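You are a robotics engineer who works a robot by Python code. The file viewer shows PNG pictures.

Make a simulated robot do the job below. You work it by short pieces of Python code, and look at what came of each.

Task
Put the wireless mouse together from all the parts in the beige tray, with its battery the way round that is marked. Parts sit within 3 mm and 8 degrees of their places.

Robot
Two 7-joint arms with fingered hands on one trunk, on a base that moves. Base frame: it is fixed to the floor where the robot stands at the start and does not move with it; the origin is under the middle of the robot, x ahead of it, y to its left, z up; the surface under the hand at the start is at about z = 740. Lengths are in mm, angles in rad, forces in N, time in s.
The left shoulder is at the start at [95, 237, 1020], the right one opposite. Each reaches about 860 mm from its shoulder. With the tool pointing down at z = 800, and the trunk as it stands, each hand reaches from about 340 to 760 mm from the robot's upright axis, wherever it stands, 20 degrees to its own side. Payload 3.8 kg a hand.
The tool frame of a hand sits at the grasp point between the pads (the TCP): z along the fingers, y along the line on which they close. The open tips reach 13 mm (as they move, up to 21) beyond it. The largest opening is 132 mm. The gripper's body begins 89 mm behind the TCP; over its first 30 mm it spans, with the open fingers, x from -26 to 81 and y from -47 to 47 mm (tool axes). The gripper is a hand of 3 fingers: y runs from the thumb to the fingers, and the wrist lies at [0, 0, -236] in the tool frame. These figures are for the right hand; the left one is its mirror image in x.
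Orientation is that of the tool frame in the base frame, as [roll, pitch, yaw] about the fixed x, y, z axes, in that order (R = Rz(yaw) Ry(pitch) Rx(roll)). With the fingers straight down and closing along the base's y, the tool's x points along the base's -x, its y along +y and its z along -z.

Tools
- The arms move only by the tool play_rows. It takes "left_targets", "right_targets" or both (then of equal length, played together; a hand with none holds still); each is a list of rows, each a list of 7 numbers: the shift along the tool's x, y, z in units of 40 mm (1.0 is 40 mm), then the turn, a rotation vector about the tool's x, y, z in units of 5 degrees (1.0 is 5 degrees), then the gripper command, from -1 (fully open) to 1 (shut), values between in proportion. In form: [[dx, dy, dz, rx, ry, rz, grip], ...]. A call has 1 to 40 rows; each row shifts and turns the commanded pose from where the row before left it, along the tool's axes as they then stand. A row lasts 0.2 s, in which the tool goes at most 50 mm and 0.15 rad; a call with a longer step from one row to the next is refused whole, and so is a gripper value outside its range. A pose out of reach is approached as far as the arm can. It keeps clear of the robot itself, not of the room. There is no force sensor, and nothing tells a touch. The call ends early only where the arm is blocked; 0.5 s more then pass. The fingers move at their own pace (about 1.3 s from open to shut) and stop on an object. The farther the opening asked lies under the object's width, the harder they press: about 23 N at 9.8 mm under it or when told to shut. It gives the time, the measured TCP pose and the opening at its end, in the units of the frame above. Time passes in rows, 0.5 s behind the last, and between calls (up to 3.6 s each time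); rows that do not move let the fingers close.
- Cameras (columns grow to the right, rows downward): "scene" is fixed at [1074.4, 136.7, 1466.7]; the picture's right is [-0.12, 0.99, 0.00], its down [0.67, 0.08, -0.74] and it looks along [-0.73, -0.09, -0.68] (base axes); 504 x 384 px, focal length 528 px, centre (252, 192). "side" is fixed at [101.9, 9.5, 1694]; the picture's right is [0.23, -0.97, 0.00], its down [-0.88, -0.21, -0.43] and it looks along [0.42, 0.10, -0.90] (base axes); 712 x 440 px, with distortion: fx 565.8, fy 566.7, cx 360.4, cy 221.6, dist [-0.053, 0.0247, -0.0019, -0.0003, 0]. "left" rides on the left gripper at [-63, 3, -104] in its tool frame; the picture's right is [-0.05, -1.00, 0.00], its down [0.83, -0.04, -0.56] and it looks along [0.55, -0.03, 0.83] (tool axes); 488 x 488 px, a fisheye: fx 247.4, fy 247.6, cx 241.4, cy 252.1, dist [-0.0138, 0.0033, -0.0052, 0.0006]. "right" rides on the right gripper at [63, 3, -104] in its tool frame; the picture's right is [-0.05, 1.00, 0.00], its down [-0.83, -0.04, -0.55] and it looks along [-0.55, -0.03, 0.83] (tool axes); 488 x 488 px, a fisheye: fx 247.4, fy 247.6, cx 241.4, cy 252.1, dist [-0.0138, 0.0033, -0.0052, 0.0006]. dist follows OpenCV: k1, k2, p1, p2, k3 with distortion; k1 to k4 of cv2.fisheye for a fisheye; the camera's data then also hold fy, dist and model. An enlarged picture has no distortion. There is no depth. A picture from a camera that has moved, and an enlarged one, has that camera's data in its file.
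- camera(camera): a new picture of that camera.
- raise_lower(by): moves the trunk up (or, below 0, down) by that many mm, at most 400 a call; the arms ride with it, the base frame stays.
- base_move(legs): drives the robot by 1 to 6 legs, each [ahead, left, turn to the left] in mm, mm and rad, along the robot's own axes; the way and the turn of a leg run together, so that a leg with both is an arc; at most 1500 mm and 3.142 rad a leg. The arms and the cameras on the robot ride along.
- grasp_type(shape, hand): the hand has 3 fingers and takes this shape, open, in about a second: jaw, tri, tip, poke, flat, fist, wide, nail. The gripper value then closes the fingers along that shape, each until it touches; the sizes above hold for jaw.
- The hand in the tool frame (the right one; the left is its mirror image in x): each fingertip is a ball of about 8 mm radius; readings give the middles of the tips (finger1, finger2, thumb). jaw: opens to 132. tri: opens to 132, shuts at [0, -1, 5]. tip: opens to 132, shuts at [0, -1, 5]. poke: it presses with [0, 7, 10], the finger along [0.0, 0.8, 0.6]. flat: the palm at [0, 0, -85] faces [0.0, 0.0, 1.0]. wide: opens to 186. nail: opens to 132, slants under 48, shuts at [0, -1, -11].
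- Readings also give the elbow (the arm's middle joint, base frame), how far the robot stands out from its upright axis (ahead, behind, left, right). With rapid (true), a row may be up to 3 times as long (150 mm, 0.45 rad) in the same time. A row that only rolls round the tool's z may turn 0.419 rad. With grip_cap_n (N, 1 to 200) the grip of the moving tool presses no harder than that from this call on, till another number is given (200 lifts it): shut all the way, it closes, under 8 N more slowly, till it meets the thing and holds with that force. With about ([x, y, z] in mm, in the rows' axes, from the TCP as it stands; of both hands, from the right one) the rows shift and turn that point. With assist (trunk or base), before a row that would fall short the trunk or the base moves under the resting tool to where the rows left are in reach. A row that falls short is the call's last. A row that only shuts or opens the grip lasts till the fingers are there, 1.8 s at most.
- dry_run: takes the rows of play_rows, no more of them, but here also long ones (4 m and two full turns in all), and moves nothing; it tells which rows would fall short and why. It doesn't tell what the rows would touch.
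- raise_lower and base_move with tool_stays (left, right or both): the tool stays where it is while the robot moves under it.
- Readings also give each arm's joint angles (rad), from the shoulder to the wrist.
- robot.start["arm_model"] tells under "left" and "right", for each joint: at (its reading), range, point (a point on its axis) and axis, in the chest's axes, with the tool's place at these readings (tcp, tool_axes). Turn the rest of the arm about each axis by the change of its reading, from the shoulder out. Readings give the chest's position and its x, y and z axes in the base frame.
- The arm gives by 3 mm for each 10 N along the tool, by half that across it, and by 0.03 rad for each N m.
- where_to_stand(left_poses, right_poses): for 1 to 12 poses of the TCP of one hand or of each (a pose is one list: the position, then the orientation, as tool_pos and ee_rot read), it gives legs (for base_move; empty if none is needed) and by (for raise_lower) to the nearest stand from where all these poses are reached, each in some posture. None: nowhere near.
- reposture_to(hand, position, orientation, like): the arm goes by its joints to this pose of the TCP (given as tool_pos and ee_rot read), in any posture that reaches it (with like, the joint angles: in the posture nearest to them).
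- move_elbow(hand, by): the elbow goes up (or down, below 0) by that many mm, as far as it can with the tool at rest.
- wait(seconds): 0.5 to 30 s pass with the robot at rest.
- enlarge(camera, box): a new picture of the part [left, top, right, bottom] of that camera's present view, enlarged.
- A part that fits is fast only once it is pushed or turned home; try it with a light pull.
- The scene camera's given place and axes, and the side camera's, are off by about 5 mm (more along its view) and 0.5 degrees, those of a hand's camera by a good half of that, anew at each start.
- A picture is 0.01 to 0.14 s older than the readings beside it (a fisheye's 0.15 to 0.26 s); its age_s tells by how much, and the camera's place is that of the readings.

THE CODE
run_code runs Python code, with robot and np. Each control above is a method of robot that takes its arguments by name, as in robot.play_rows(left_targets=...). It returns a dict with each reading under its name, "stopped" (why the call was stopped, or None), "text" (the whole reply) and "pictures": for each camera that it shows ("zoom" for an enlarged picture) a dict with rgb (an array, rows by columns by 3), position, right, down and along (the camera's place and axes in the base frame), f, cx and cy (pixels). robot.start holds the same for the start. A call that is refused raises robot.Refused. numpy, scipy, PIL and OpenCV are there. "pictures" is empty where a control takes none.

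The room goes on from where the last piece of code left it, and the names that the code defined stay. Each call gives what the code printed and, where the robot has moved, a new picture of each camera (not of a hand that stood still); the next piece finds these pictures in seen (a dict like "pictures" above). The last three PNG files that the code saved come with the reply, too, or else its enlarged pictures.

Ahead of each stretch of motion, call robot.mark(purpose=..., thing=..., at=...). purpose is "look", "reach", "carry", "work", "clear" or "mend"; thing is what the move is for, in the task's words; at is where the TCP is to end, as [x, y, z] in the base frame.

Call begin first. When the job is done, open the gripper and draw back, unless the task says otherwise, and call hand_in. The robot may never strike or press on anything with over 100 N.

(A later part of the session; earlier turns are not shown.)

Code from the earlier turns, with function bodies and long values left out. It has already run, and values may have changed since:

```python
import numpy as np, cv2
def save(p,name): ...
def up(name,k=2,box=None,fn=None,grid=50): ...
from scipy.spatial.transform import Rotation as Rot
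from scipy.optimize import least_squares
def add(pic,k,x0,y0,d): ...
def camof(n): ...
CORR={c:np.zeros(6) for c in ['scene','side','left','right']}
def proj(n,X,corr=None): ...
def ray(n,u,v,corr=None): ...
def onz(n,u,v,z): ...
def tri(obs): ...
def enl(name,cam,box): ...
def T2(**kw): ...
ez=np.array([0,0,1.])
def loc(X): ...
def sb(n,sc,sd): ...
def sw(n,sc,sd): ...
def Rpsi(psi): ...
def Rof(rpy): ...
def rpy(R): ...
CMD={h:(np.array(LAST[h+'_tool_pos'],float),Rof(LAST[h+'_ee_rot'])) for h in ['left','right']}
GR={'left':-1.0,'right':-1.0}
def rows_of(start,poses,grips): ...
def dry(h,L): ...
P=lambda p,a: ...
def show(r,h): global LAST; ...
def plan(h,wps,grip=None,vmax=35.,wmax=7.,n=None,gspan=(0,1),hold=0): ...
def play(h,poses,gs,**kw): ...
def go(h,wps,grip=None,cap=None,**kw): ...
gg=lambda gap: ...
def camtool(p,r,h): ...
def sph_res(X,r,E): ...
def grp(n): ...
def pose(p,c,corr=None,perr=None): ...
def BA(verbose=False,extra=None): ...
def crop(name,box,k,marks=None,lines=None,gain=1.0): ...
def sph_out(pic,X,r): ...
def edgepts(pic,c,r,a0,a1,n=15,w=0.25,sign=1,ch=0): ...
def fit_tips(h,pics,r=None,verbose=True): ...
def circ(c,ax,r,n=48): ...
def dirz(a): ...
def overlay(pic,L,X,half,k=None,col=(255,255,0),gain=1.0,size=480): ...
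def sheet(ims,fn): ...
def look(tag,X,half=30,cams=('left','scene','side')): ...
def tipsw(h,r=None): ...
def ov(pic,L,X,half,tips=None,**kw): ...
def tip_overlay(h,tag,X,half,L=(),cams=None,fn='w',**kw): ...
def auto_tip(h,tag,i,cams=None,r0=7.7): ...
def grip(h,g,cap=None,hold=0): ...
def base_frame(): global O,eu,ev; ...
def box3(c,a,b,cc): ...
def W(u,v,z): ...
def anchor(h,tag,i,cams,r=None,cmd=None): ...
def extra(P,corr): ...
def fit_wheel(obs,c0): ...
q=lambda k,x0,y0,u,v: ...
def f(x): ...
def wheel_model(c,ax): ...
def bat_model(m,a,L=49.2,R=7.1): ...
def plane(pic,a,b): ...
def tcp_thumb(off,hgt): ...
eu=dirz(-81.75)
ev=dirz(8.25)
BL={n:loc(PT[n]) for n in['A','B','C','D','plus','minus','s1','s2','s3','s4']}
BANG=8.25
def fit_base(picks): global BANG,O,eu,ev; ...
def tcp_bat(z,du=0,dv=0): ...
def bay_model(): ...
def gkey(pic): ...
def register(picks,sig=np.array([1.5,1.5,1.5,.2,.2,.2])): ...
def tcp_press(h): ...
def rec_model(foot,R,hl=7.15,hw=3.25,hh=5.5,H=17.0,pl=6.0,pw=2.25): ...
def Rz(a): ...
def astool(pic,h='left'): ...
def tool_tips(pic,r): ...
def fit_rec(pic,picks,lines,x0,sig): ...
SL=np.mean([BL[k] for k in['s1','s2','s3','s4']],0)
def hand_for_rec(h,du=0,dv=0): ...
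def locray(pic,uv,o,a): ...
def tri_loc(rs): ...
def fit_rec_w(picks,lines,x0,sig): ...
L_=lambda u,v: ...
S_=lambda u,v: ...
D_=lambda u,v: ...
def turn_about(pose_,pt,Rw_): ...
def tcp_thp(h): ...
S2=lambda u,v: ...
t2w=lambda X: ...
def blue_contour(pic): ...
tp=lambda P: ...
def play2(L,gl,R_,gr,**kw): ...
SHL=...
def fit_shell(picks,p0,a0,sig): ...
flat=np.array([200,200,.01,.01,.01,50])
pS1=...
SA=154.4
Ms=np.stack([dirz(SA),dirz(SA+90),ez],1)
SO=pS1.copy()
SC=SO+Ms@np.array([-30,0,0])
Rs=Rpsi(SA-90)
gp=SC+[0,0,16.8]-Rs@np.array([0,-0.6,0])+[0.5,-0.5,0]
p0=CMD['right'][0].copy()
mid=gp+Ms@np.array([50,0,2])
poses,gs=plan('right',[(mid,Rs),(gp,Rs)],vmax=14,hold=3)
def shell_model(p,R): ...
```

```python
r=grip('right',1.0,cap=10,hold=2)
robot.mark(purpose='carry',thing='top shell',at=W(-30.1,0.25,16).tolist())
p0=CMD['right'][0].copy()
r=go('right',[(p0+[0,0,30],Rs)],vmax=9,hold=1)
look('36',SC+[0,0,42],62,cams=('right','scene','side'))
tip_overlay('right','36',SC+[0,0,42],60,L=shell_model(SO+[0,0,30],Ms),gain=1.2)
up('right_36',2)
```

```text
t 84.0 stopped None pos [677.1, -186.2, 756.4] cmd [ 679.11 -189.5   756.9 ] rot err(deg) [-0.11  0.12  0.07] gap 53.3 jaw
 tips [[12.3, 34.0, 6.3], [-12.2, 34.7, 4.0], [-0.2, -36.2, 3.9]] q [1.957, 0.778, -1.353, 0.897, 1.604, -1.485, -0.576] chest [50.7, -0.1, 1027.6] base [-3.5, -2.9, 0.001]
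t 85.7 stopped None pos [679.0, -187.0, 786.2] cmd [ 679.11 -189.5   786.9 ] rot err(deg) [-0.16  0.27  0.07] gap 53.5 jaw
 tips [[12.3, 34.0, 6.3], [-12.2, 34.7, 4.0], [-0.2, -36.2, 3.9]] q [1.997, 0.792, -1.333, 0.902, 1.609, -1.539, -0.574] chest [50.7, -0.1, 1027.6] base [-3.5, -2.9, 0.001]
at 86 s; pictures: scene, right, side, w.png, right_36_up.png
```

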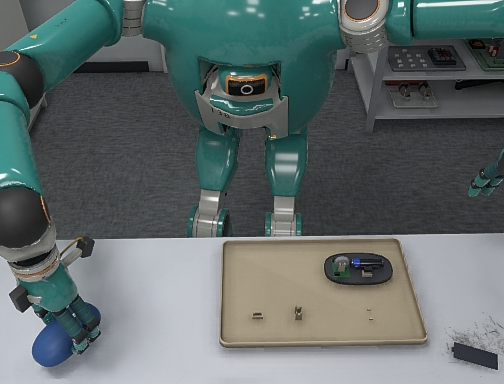

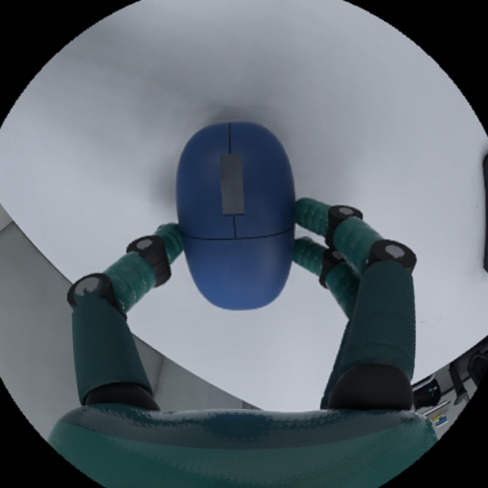

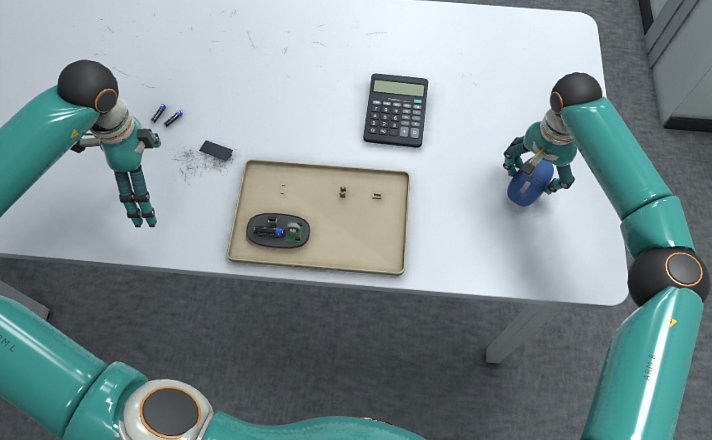

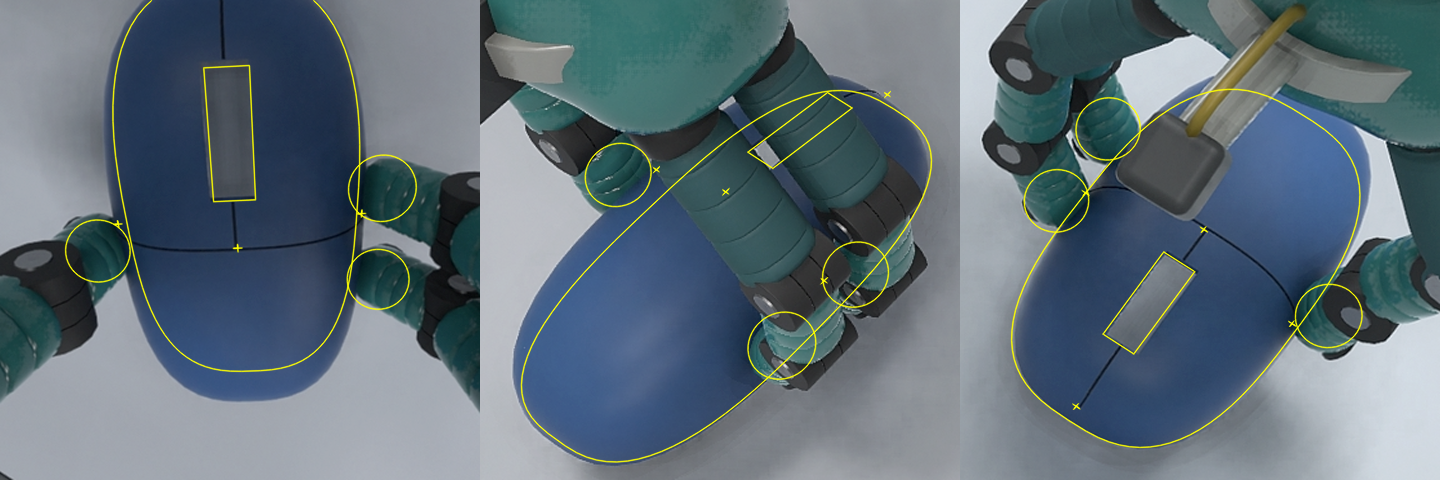

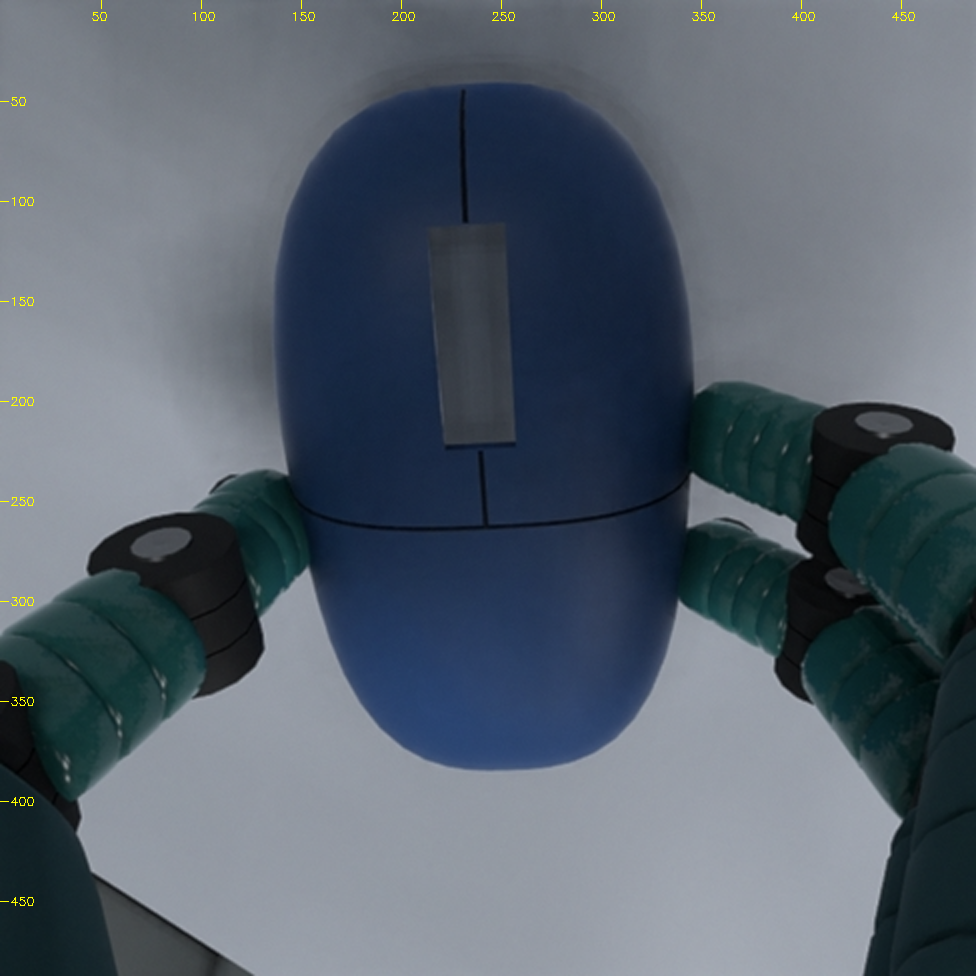

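```python
Stool=Rs.T@(SO+[0,0,30]-CMD['right'][0]); print(Stool)
Rt=Rpsi(BANG+180)
def tcp_shell(h,du=0,dv=0): return W(-0.1+du,0.25+dv,h)-Rt@Stool
hov=tcp_shell(15); p0=CMD['right'][0].copy(); print(hov)
poses,gs=plan('right',[(p0+[-14,30,24],Rpsi(73)),(np.array([585,30,826.]),Rpsi(128)),(hov+[10,-30,32],Rpsi(181)),(hov+[0,0,20],Rt),(hov,Rt)],vmax=27,wmax=7.2,hold=3)
print(len(poses)); t=robot.dry_run(right_targets=rows_of(CMD['right'],poses,gs))['text']; print(t)
print([np.round(p[0],0).tolist() for p in poses[-12:]])
```

```text
[30.67 -0.37 16.8 ]
[482.26 249.86 784.05]
28
every row is in reach
right fingertips at the last pose, as now bent (base frame): [[449.0, 234.0, 779.0], [446.0, 258.0, 779.0], [517.0, 256.0, 780.0]]
[[531.0, 137.0, 823.0], [519.0, 159.0, 822.0], [509.0, 181.0, 820.0], [499.0, 203.0, 818.0], [490.0, 225.0, 815.0], [483.0, 246.0, 809.0], [482.0, 250.0, 800.0], [482.0, 250.0, 790.0], [482.0, 250.0, 784.0], [482.0, 250.0, 784.0], [482.0, 250.0, 784.0], [482.0, 250.0, 784.0]]
at 86 s; pictures: scene, side
```

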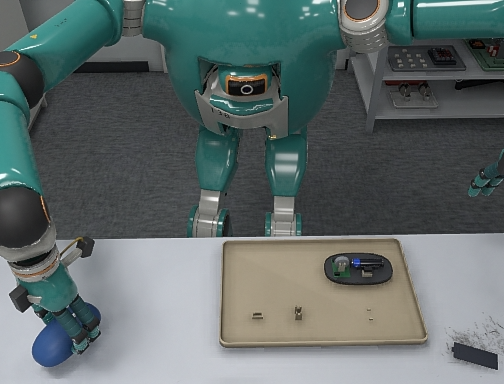

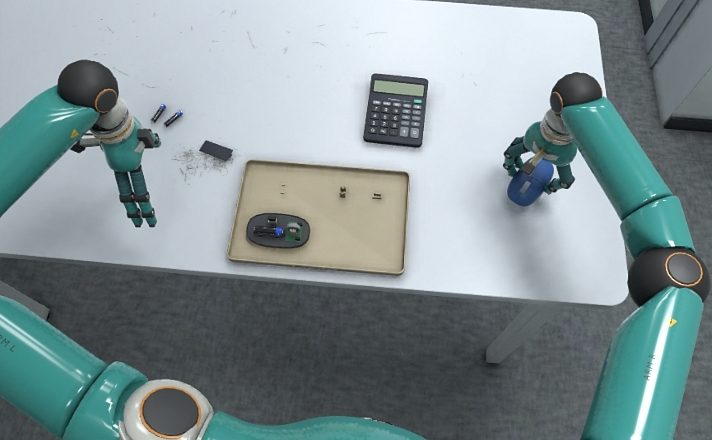

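```python
i=len(poses)-7
poses2=poses[:i]+[(hov+[0,0,z],Rt) for z in(21,16,11,6,2,0,0,0,0)]
print([np.round(p[0],0).tolist() for p in poses2[-12:]])
r=play('right',poses2,[GR['right']]*len(poses2))
Sh=W(-.1,.25,15); Mb=np.stack([eu,ev,ez],1)
look('37',W(-30,0,18),68,cams=('right','scene','side','left'))
rimL=[np.array([W(*BL['r%d'%k]) for k in range(-4,6)])]
sheet([overlay(c+'_37',shell_model(Sh,Mb)+rimL,W(-30,0,18),66,gain=1.3) for c in['right','scene','side']],'w')
up('scene_37',2); up('left_37',2)
```

```text
[[509.0, 181.0, 820.0], [499.0, 203.0, 818.0], [490.0, 225.0, 815.0], [482.0, 250.0, 805.0], [482.0, 250.0, 800.0], [482.0, 250.0, 795.0], [482.0, 250.0, 790.0], [482.0, 250.0, 786.0], [482.0, 250.0, 784.0], [482.0, 250.0, 784.0], [482.0, 250.0, 784.0], [482.0, 250.0, 784.0]]
t 91.8 stopped None pos [480.3, 251.1, 784.6] cmd [482.26 249.86 784.05] rot err(deg) [ 0.08 -0.14  0.16] gap 53.4 jaw
 tips [[12.3, 34.0, 6.3], [-12.2, 34.7, 4.0], [-0.2, -36.2, 3.9]] q [2.243, -0.215, -1.283, 0.457, 1.55, -1.548, -2.133] chest [50.7, -0.1, 1027.6] base [-3.5, -2.9, 0.001]
at 92 s; pictures: scene, right, side, w.png, scene_37_up.png, left_37_up.png
```

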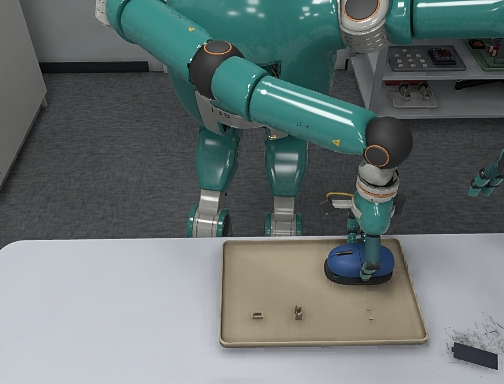

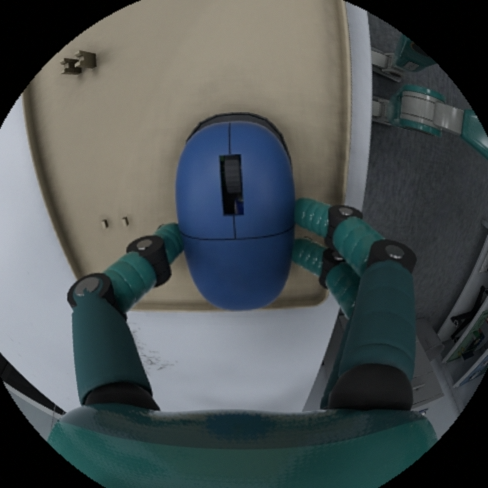

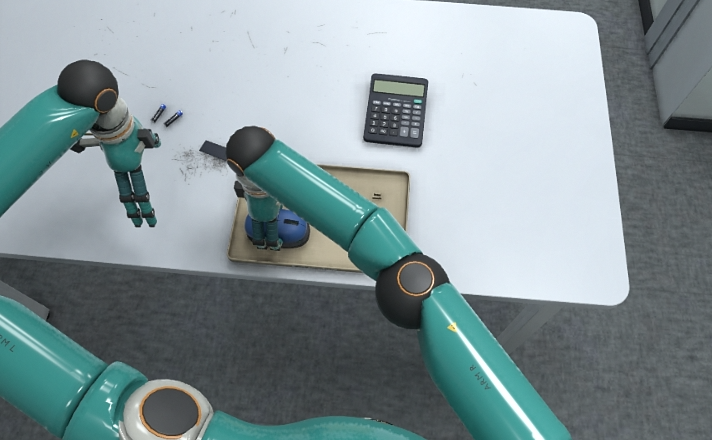

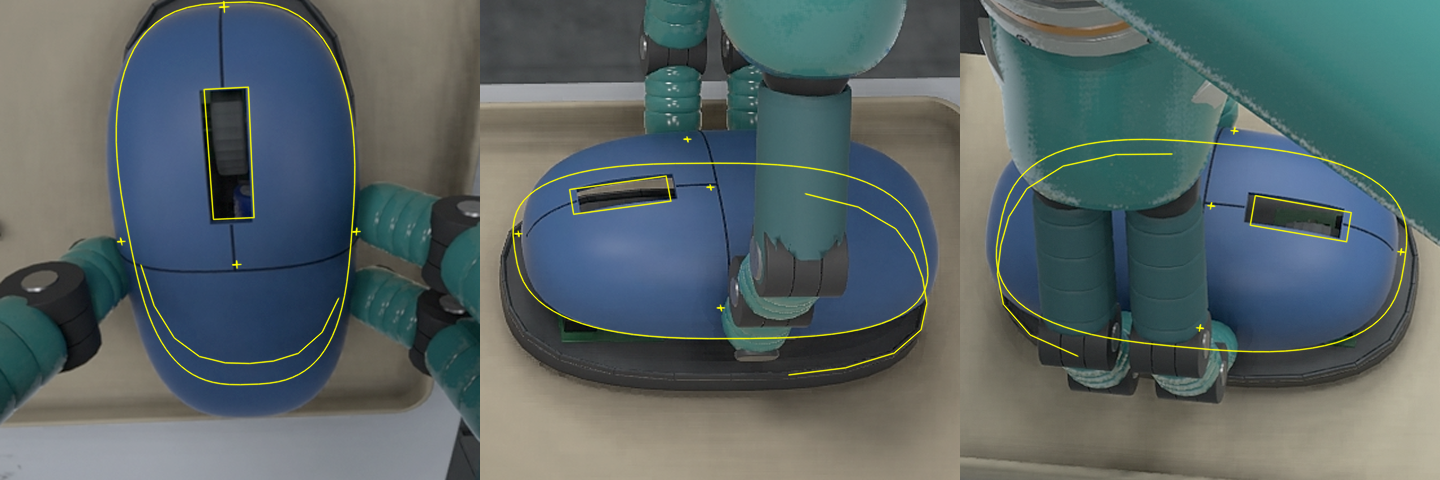

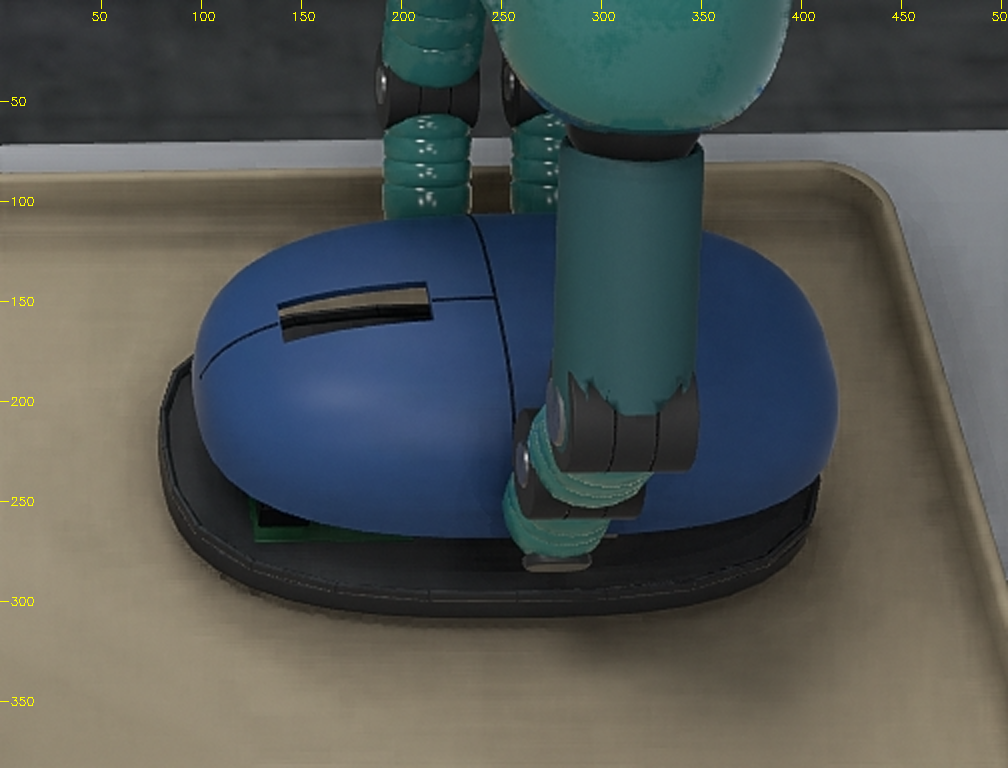

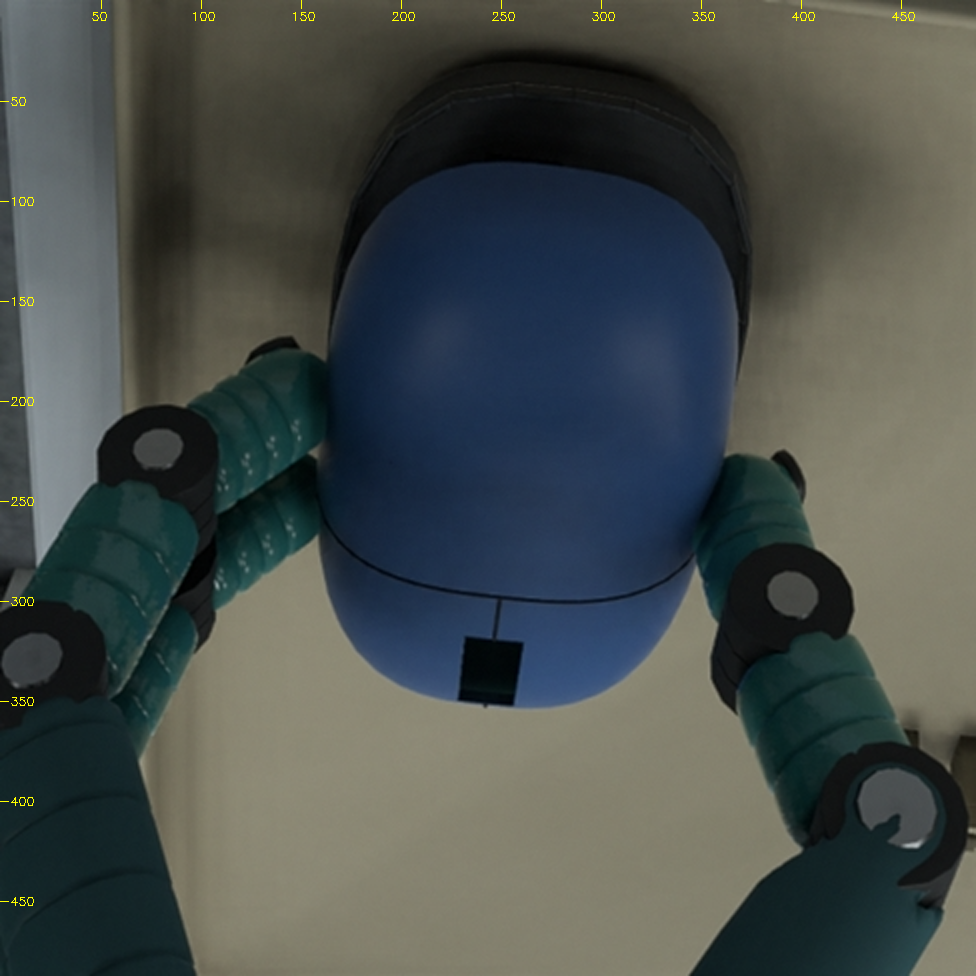

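```python
enl('scene_37b','scene',[316,228,400,292]); up('scene_37b',3,[30,70,330,330],grid=20)
enl('side_37b','side',[220,190,339,263]); up('side_37b',4,[330,100,570,360],grid=20)
up('right_37',2)
```

```text
scene_37b 6.00 times; (384, 504, 3)
side_37b 5.96 times; (443, 712, 3)
at 92 s; pictures: scene_37b_up.png, side_37b_up.png, right_37_up.png
```

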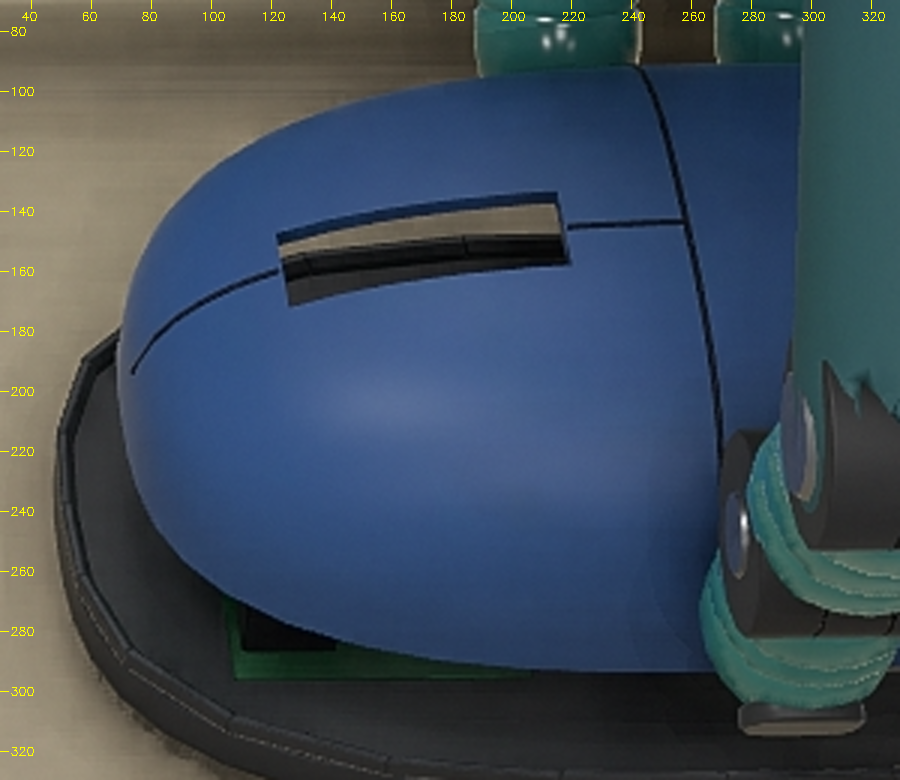

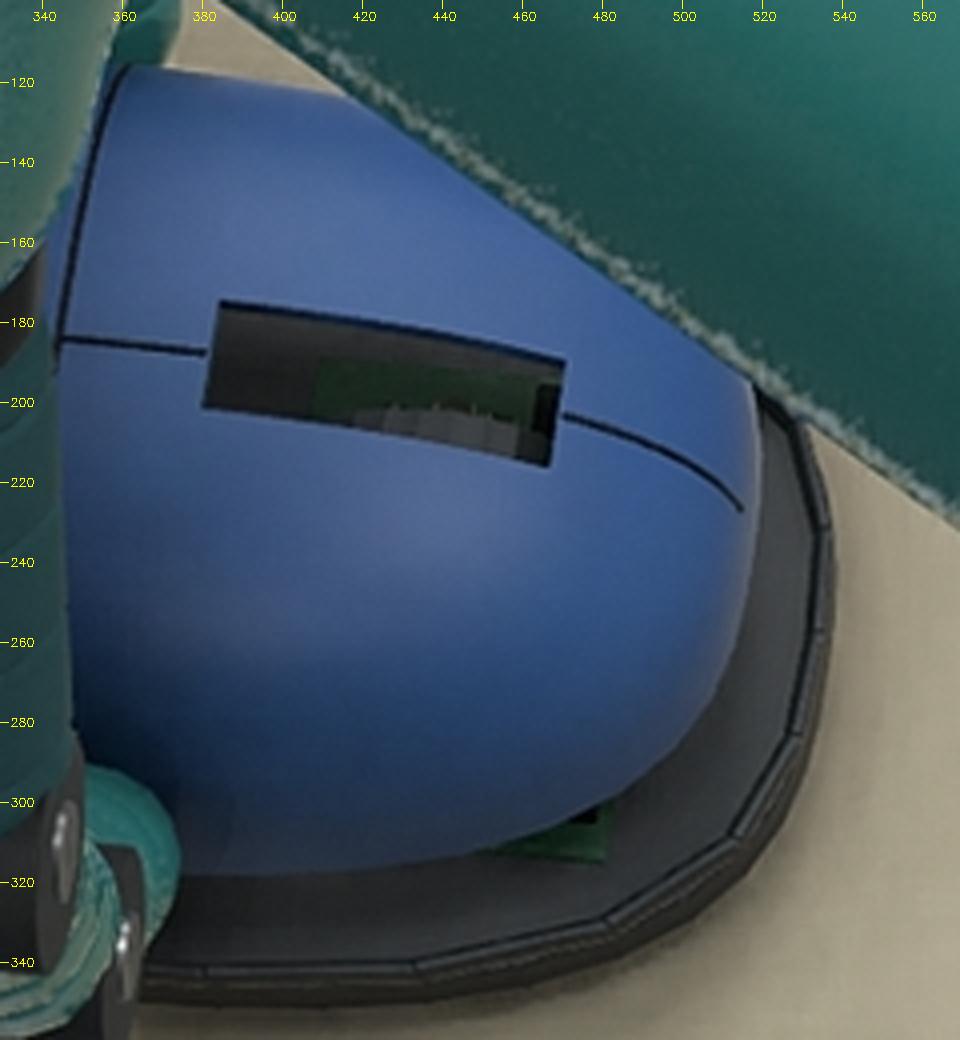

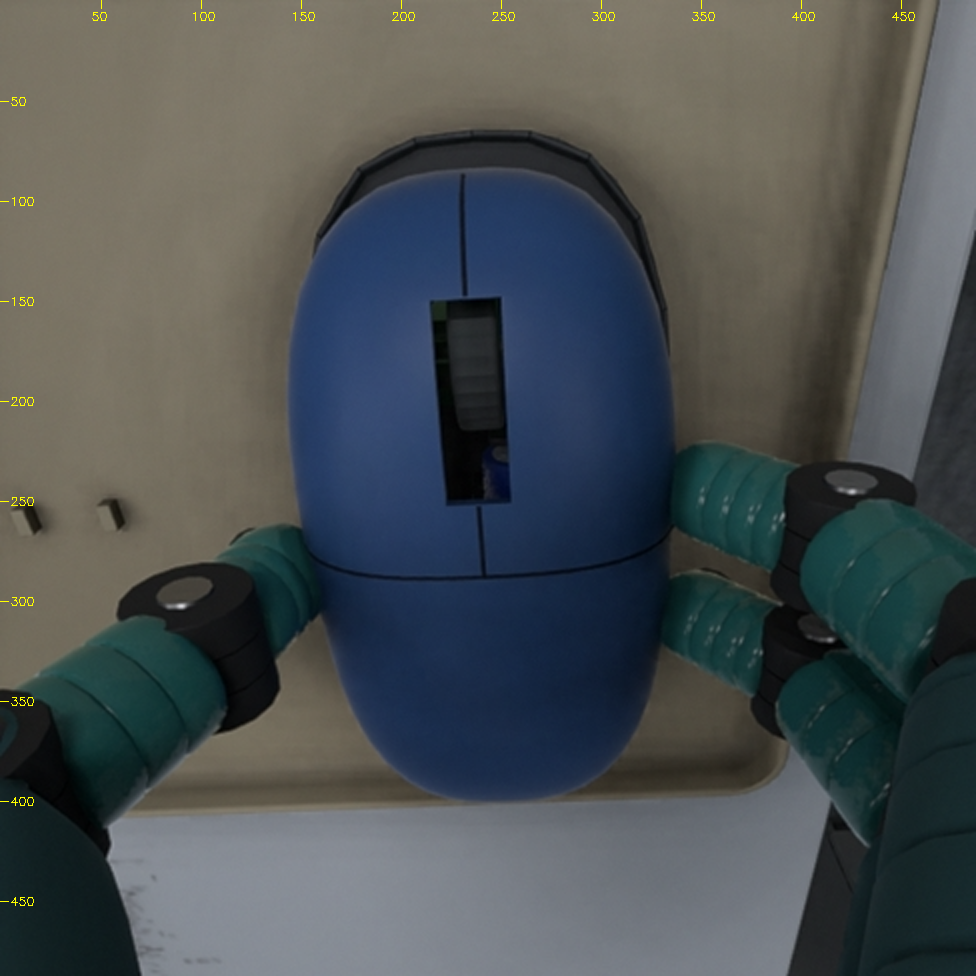

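```python
def rel(p,R):
    print('slot origin in base',loc(p),'centre',loc(p+R@np.array([-30,0,0])),'rot (u,v,z) deg',np.degrees(Rot.from_matrix(Mb.T@R).as_rotvec()))
free=np.array([20,20,20,2,3,10])
pS,RS=fit_shell([('scene_37b',3,30,70,dict(w1=(558,191),w2=(571,265),w3=(288,307),w4=(276,233),T=(685,221),F=(133,374))),('side_37b',4,330,100,dict(w1=(202,408),w2=(219,300),w3=(568,361),w4=(550,467),T=(62,341),F=(742,511)))],Sh,BANG-90,free)
rel(pS,RS)
sheet([overlay(c+'_37b',shell_model(pS,RS)+rimL,W(-30,0,18),66,gain=1.3,size=720) for c in['scene','side']],'w')
# in-hand change since the shell lay flat on the table, from the hand camera alone
CORR['tool']=CORR['right'].copy()
out=[]
for pic,d in[('right_35',dict(T=(489,526),F=(470,84),w1=(520,445),w2=(448,448),w3=(434,223),w4=(513,220),SL=(697,472),SR=(290,486))),('right_37',dict(T=(484,576),F=(463,174),w1=(511,502),w2=(446,505),w3=(430,300),w4=(502,297)))]:
    n=astool(pic,'right'); x0=np.array([30,0,17,0,0,0.])
    f=lambda x: np.concatenate([proj(n,x[:3]+Rot.from_rotvec(np.radians(x[3:])).as_matrix()@np.diag([1,-1,-1.])@SHL[k])-np.array(uv)/2 for k,uv in d.items()])
    s=least_squares(f,x0); print(pic,s.x,np.sqrt(np.diag(np.linalg.inv(s.jac.T@s.jac)))*.4,abs(s.fun).max())
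```

```text
shell [486.51 221.89 768.05   0.07   1.68 -82.12] sd [0.32 0.13 0.11 0.86 0.31 0.35] res 2.2
slot origin in base [-2.49  0.5  15.8 ] centre [-32.47   0.25  16.68] rot (u,v,z) deg [0.06 1.68 0.48]
right_35 [32.32 -1.25 13.7  -0.42 -1.04  0.29] [0.1  0.07 0.17 0.22 0.25 0.1 ] 0.8916453480860582
right_37 [32.07 -2.19 13.86 -0.06 -1.34 -0.14] [0.14 0.28 0.24 0.76 0.43 0.29] 0.6892210689267415
at 92 s; pictures: w.png
```

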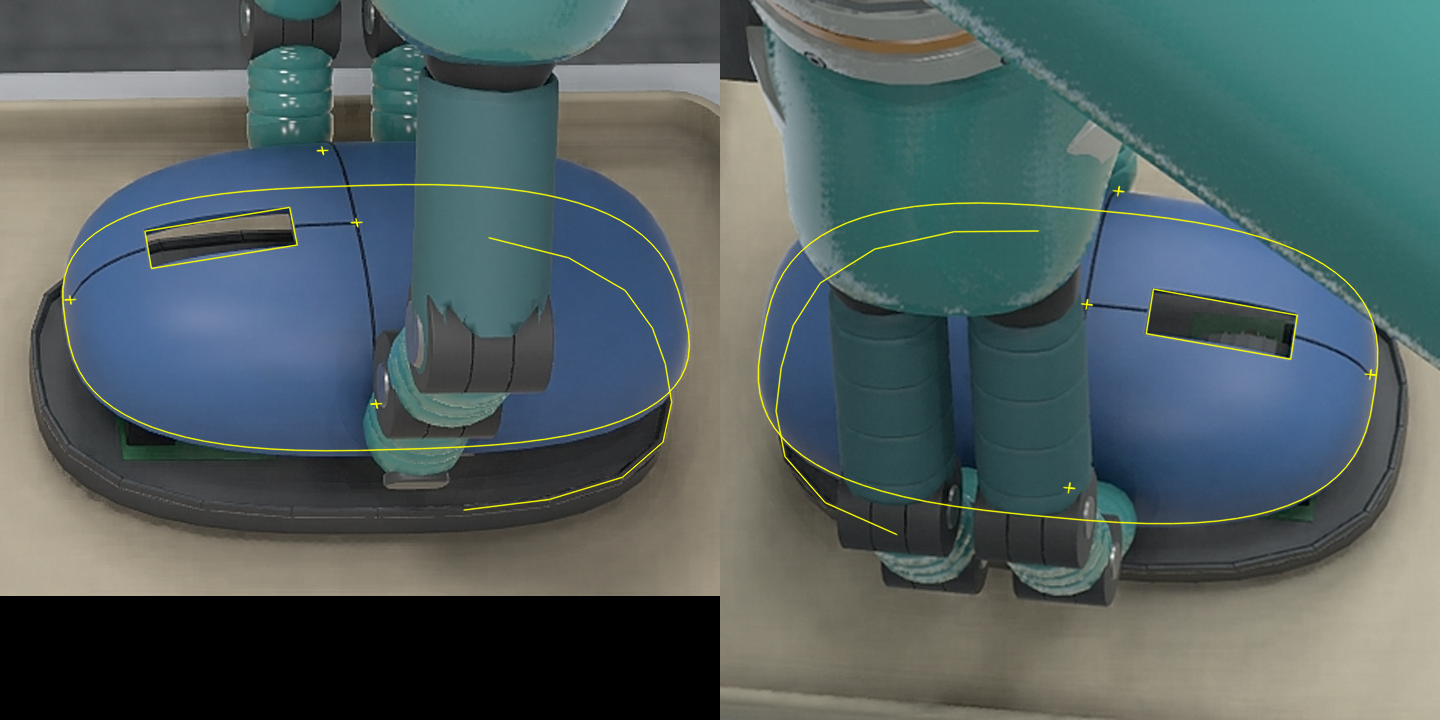

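```python
pS,RS=fit_shell([('scene_37b',3,30,70,dict(w1=(558,191),w2=(571,265),w3=(288,307),w4=(276,233),T=(685,221))),('side_37b',4,330,100,dict(w1=(202,408),w2=(219,300),w3=(568,361),w4=(550,467),T=(62,341)))],Sh,BANG-90,np.array([20,20,20,.4,.3,10]))
rel(pS,RS)
Fm,e=T2(scene_37b=(3,30,70,133,374),side_37b=(4,330,100,742,511)); print('F local',RS.T@(Fm-pS),e)
sheet([overlay(c+'_37b',shell_model(pS,RS)+rimL,W(-30,0,18),66,gain=1.3,size=720) for c in['scene','side']],'w')
```

```text
shell [486.56 221.25 768.3   -0.06   0.17 -82.01] sd [0.17 0.12 0.12 0.39 0.25 0.29] res 1.1
slot origin in base [-1.84  0.47 16.05] centre [-31.84   0.16  16.14] rot (u,v,z) deg [-0.06  0.17  0.6 ]
F local [25.28 -0.06  5.21] [0.08 0.08]
at 92 s; pictures: w.png
```

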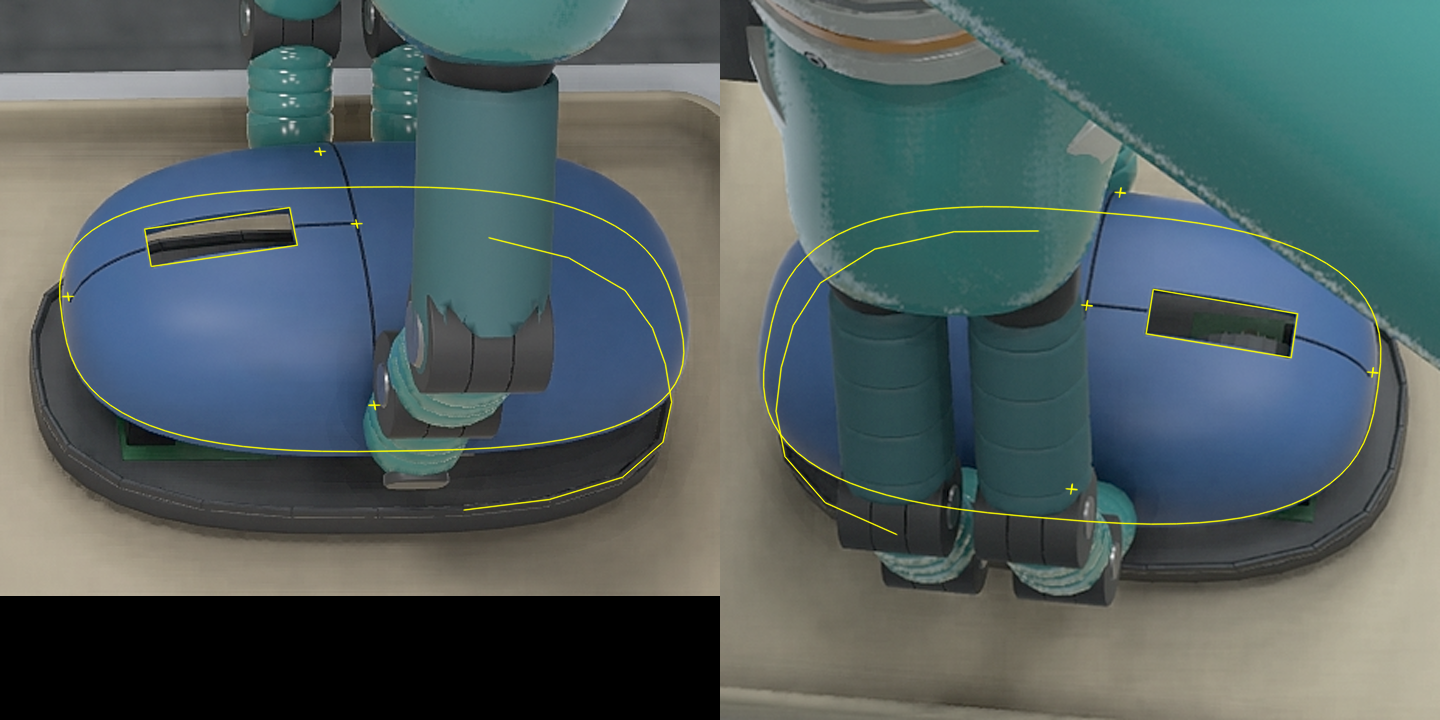

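```python
SHL['F']=np.array([25.28,0,5.3])
p,Rt=turn_about(CMD['right'],pS+RS@np.array([-30,0,0]),Rz(-0.5)); d=2.05*eu+0.05*ev
r=go('right',[(p+d+[0,0,-3.5],Rt),(p+d+[0,0,-11],Rt)],vmax=2.8,hold=2)
look('38',W(-30,0,12),68,cams=('right','left'))
enl('scene_38','scene',[316,232,400,296]); enl('side_38','side',[220,190,339,263])
Sh=W(0.15,.25,5.05)
sheet([overlay(c+'_38',shell_model(Sh,Mb)+rimL,W(-30,0,12),66,gain=1.3,size=720) for c in['scene','side']],'w')
sheet([overlay(c+'_38',[],W(-30,0,12),66,gain=1.4,size=720) for c in['right','left']],'w2')
```

```text
t 93.7 stopped None pos [482.4, 248.7, 773.1] cmd [482.56 247.83 773.05] rot err(deg) [ 0.01 -0.09  0.2 ] gap 53.4 jaw
 tips [[12.3, 34.0, 6.3], [-12.2, 34.7, 4.0], [-0.2, -36.2, 3.9]] q [2.218, -0.202, -1.29, 0.487, 1.538, -1.534, -2.112] chest [50.7, -0.1, 1027.6] base [-3.5, -2.9, 0.001]
scene_38 6.00 times; (384, 504, 3)
side_38 5.96 times; (443, 712, 3)
at 94 s; pictures: scene, right, side, w.png, w2.png
```

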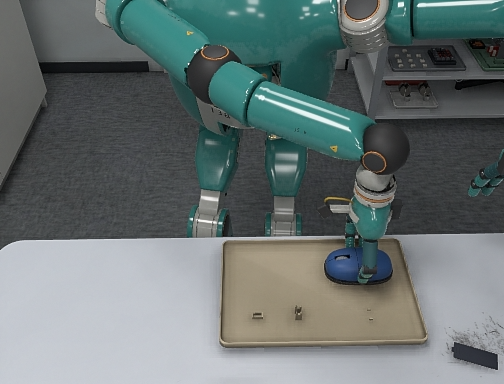

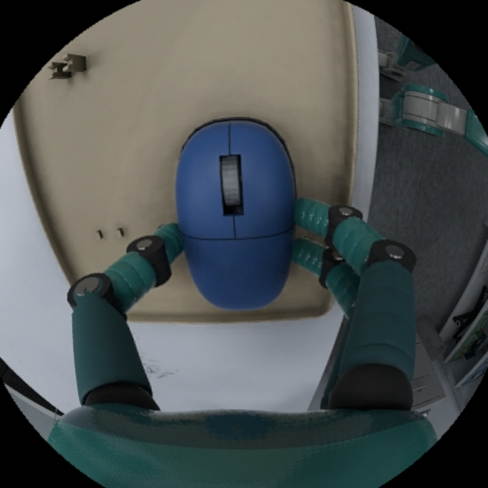

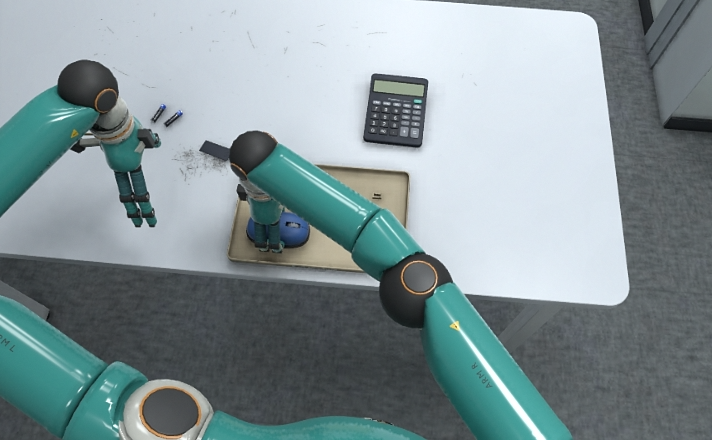

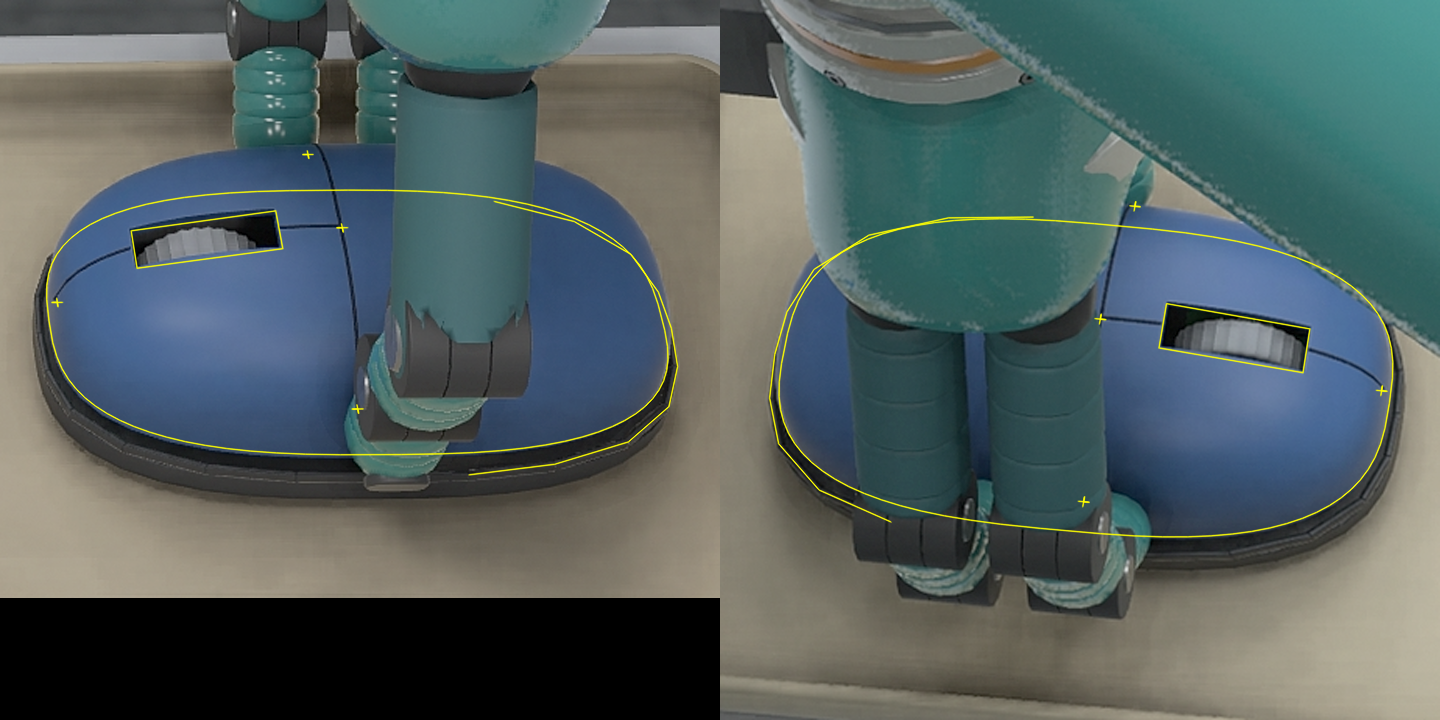

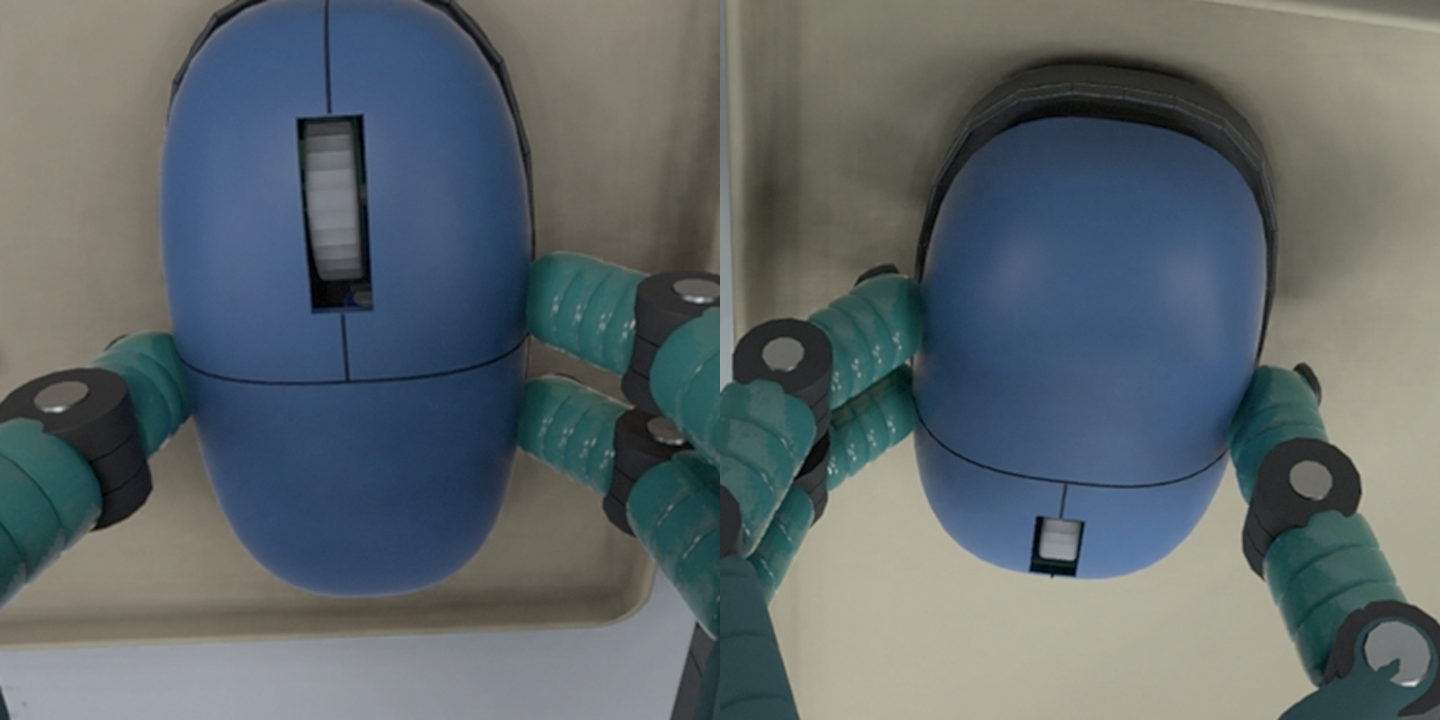

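```python
pH=CMD['right'][0].copy()
r=go('right',[(pH+[0,0,-7.5],Rt)],vmax=1.8,hold=2)
def shots(tag):
    look(tag,W(-30,0,12),68,cams=('right','left'))
    enl('scene_'+tag,'scene',[316,232,400,296]); enl('side_'+tag,'side',[220,190,339,263])
shots('39')
Sh=W(0.15,.25,0)
sheet([overlay(c+'_39',shell_model(Sh,Mb)+rimL,W(-30,0,12),66,gain=1.3,size=720) for c in['scene','side']],'w')
sheet([overlay(c+'_39',[],W(-30,0,12),66,gain=1.4,size=720) for c in['right','left']],'w2')
```

```text
t 95.6 stopped None pos [482.1, 248.6, 767.7] cmd [482.56 247.83 765.55] rot err(deg) [ 0.14 -0.19  0.2 ] gap 53.7 jaw
 tips [[12.3, 34.0, 6.3], [-12.2, 34.7, 4.0], [-0.2, -36.2, 3.9]] q [2.21, -0.209, -1.293, 0.478, 1.531, -1.525, -2.115] chest [50.4, -0.2, 1027.6] base [-3.5, -2.9, 0.001]
scene_39 6.00 times; (384, 504, 3)
side_39 5.96 times; (443, 712, 3)
at 96 s; pictures: scene, right, side, w.png, w2.png
```

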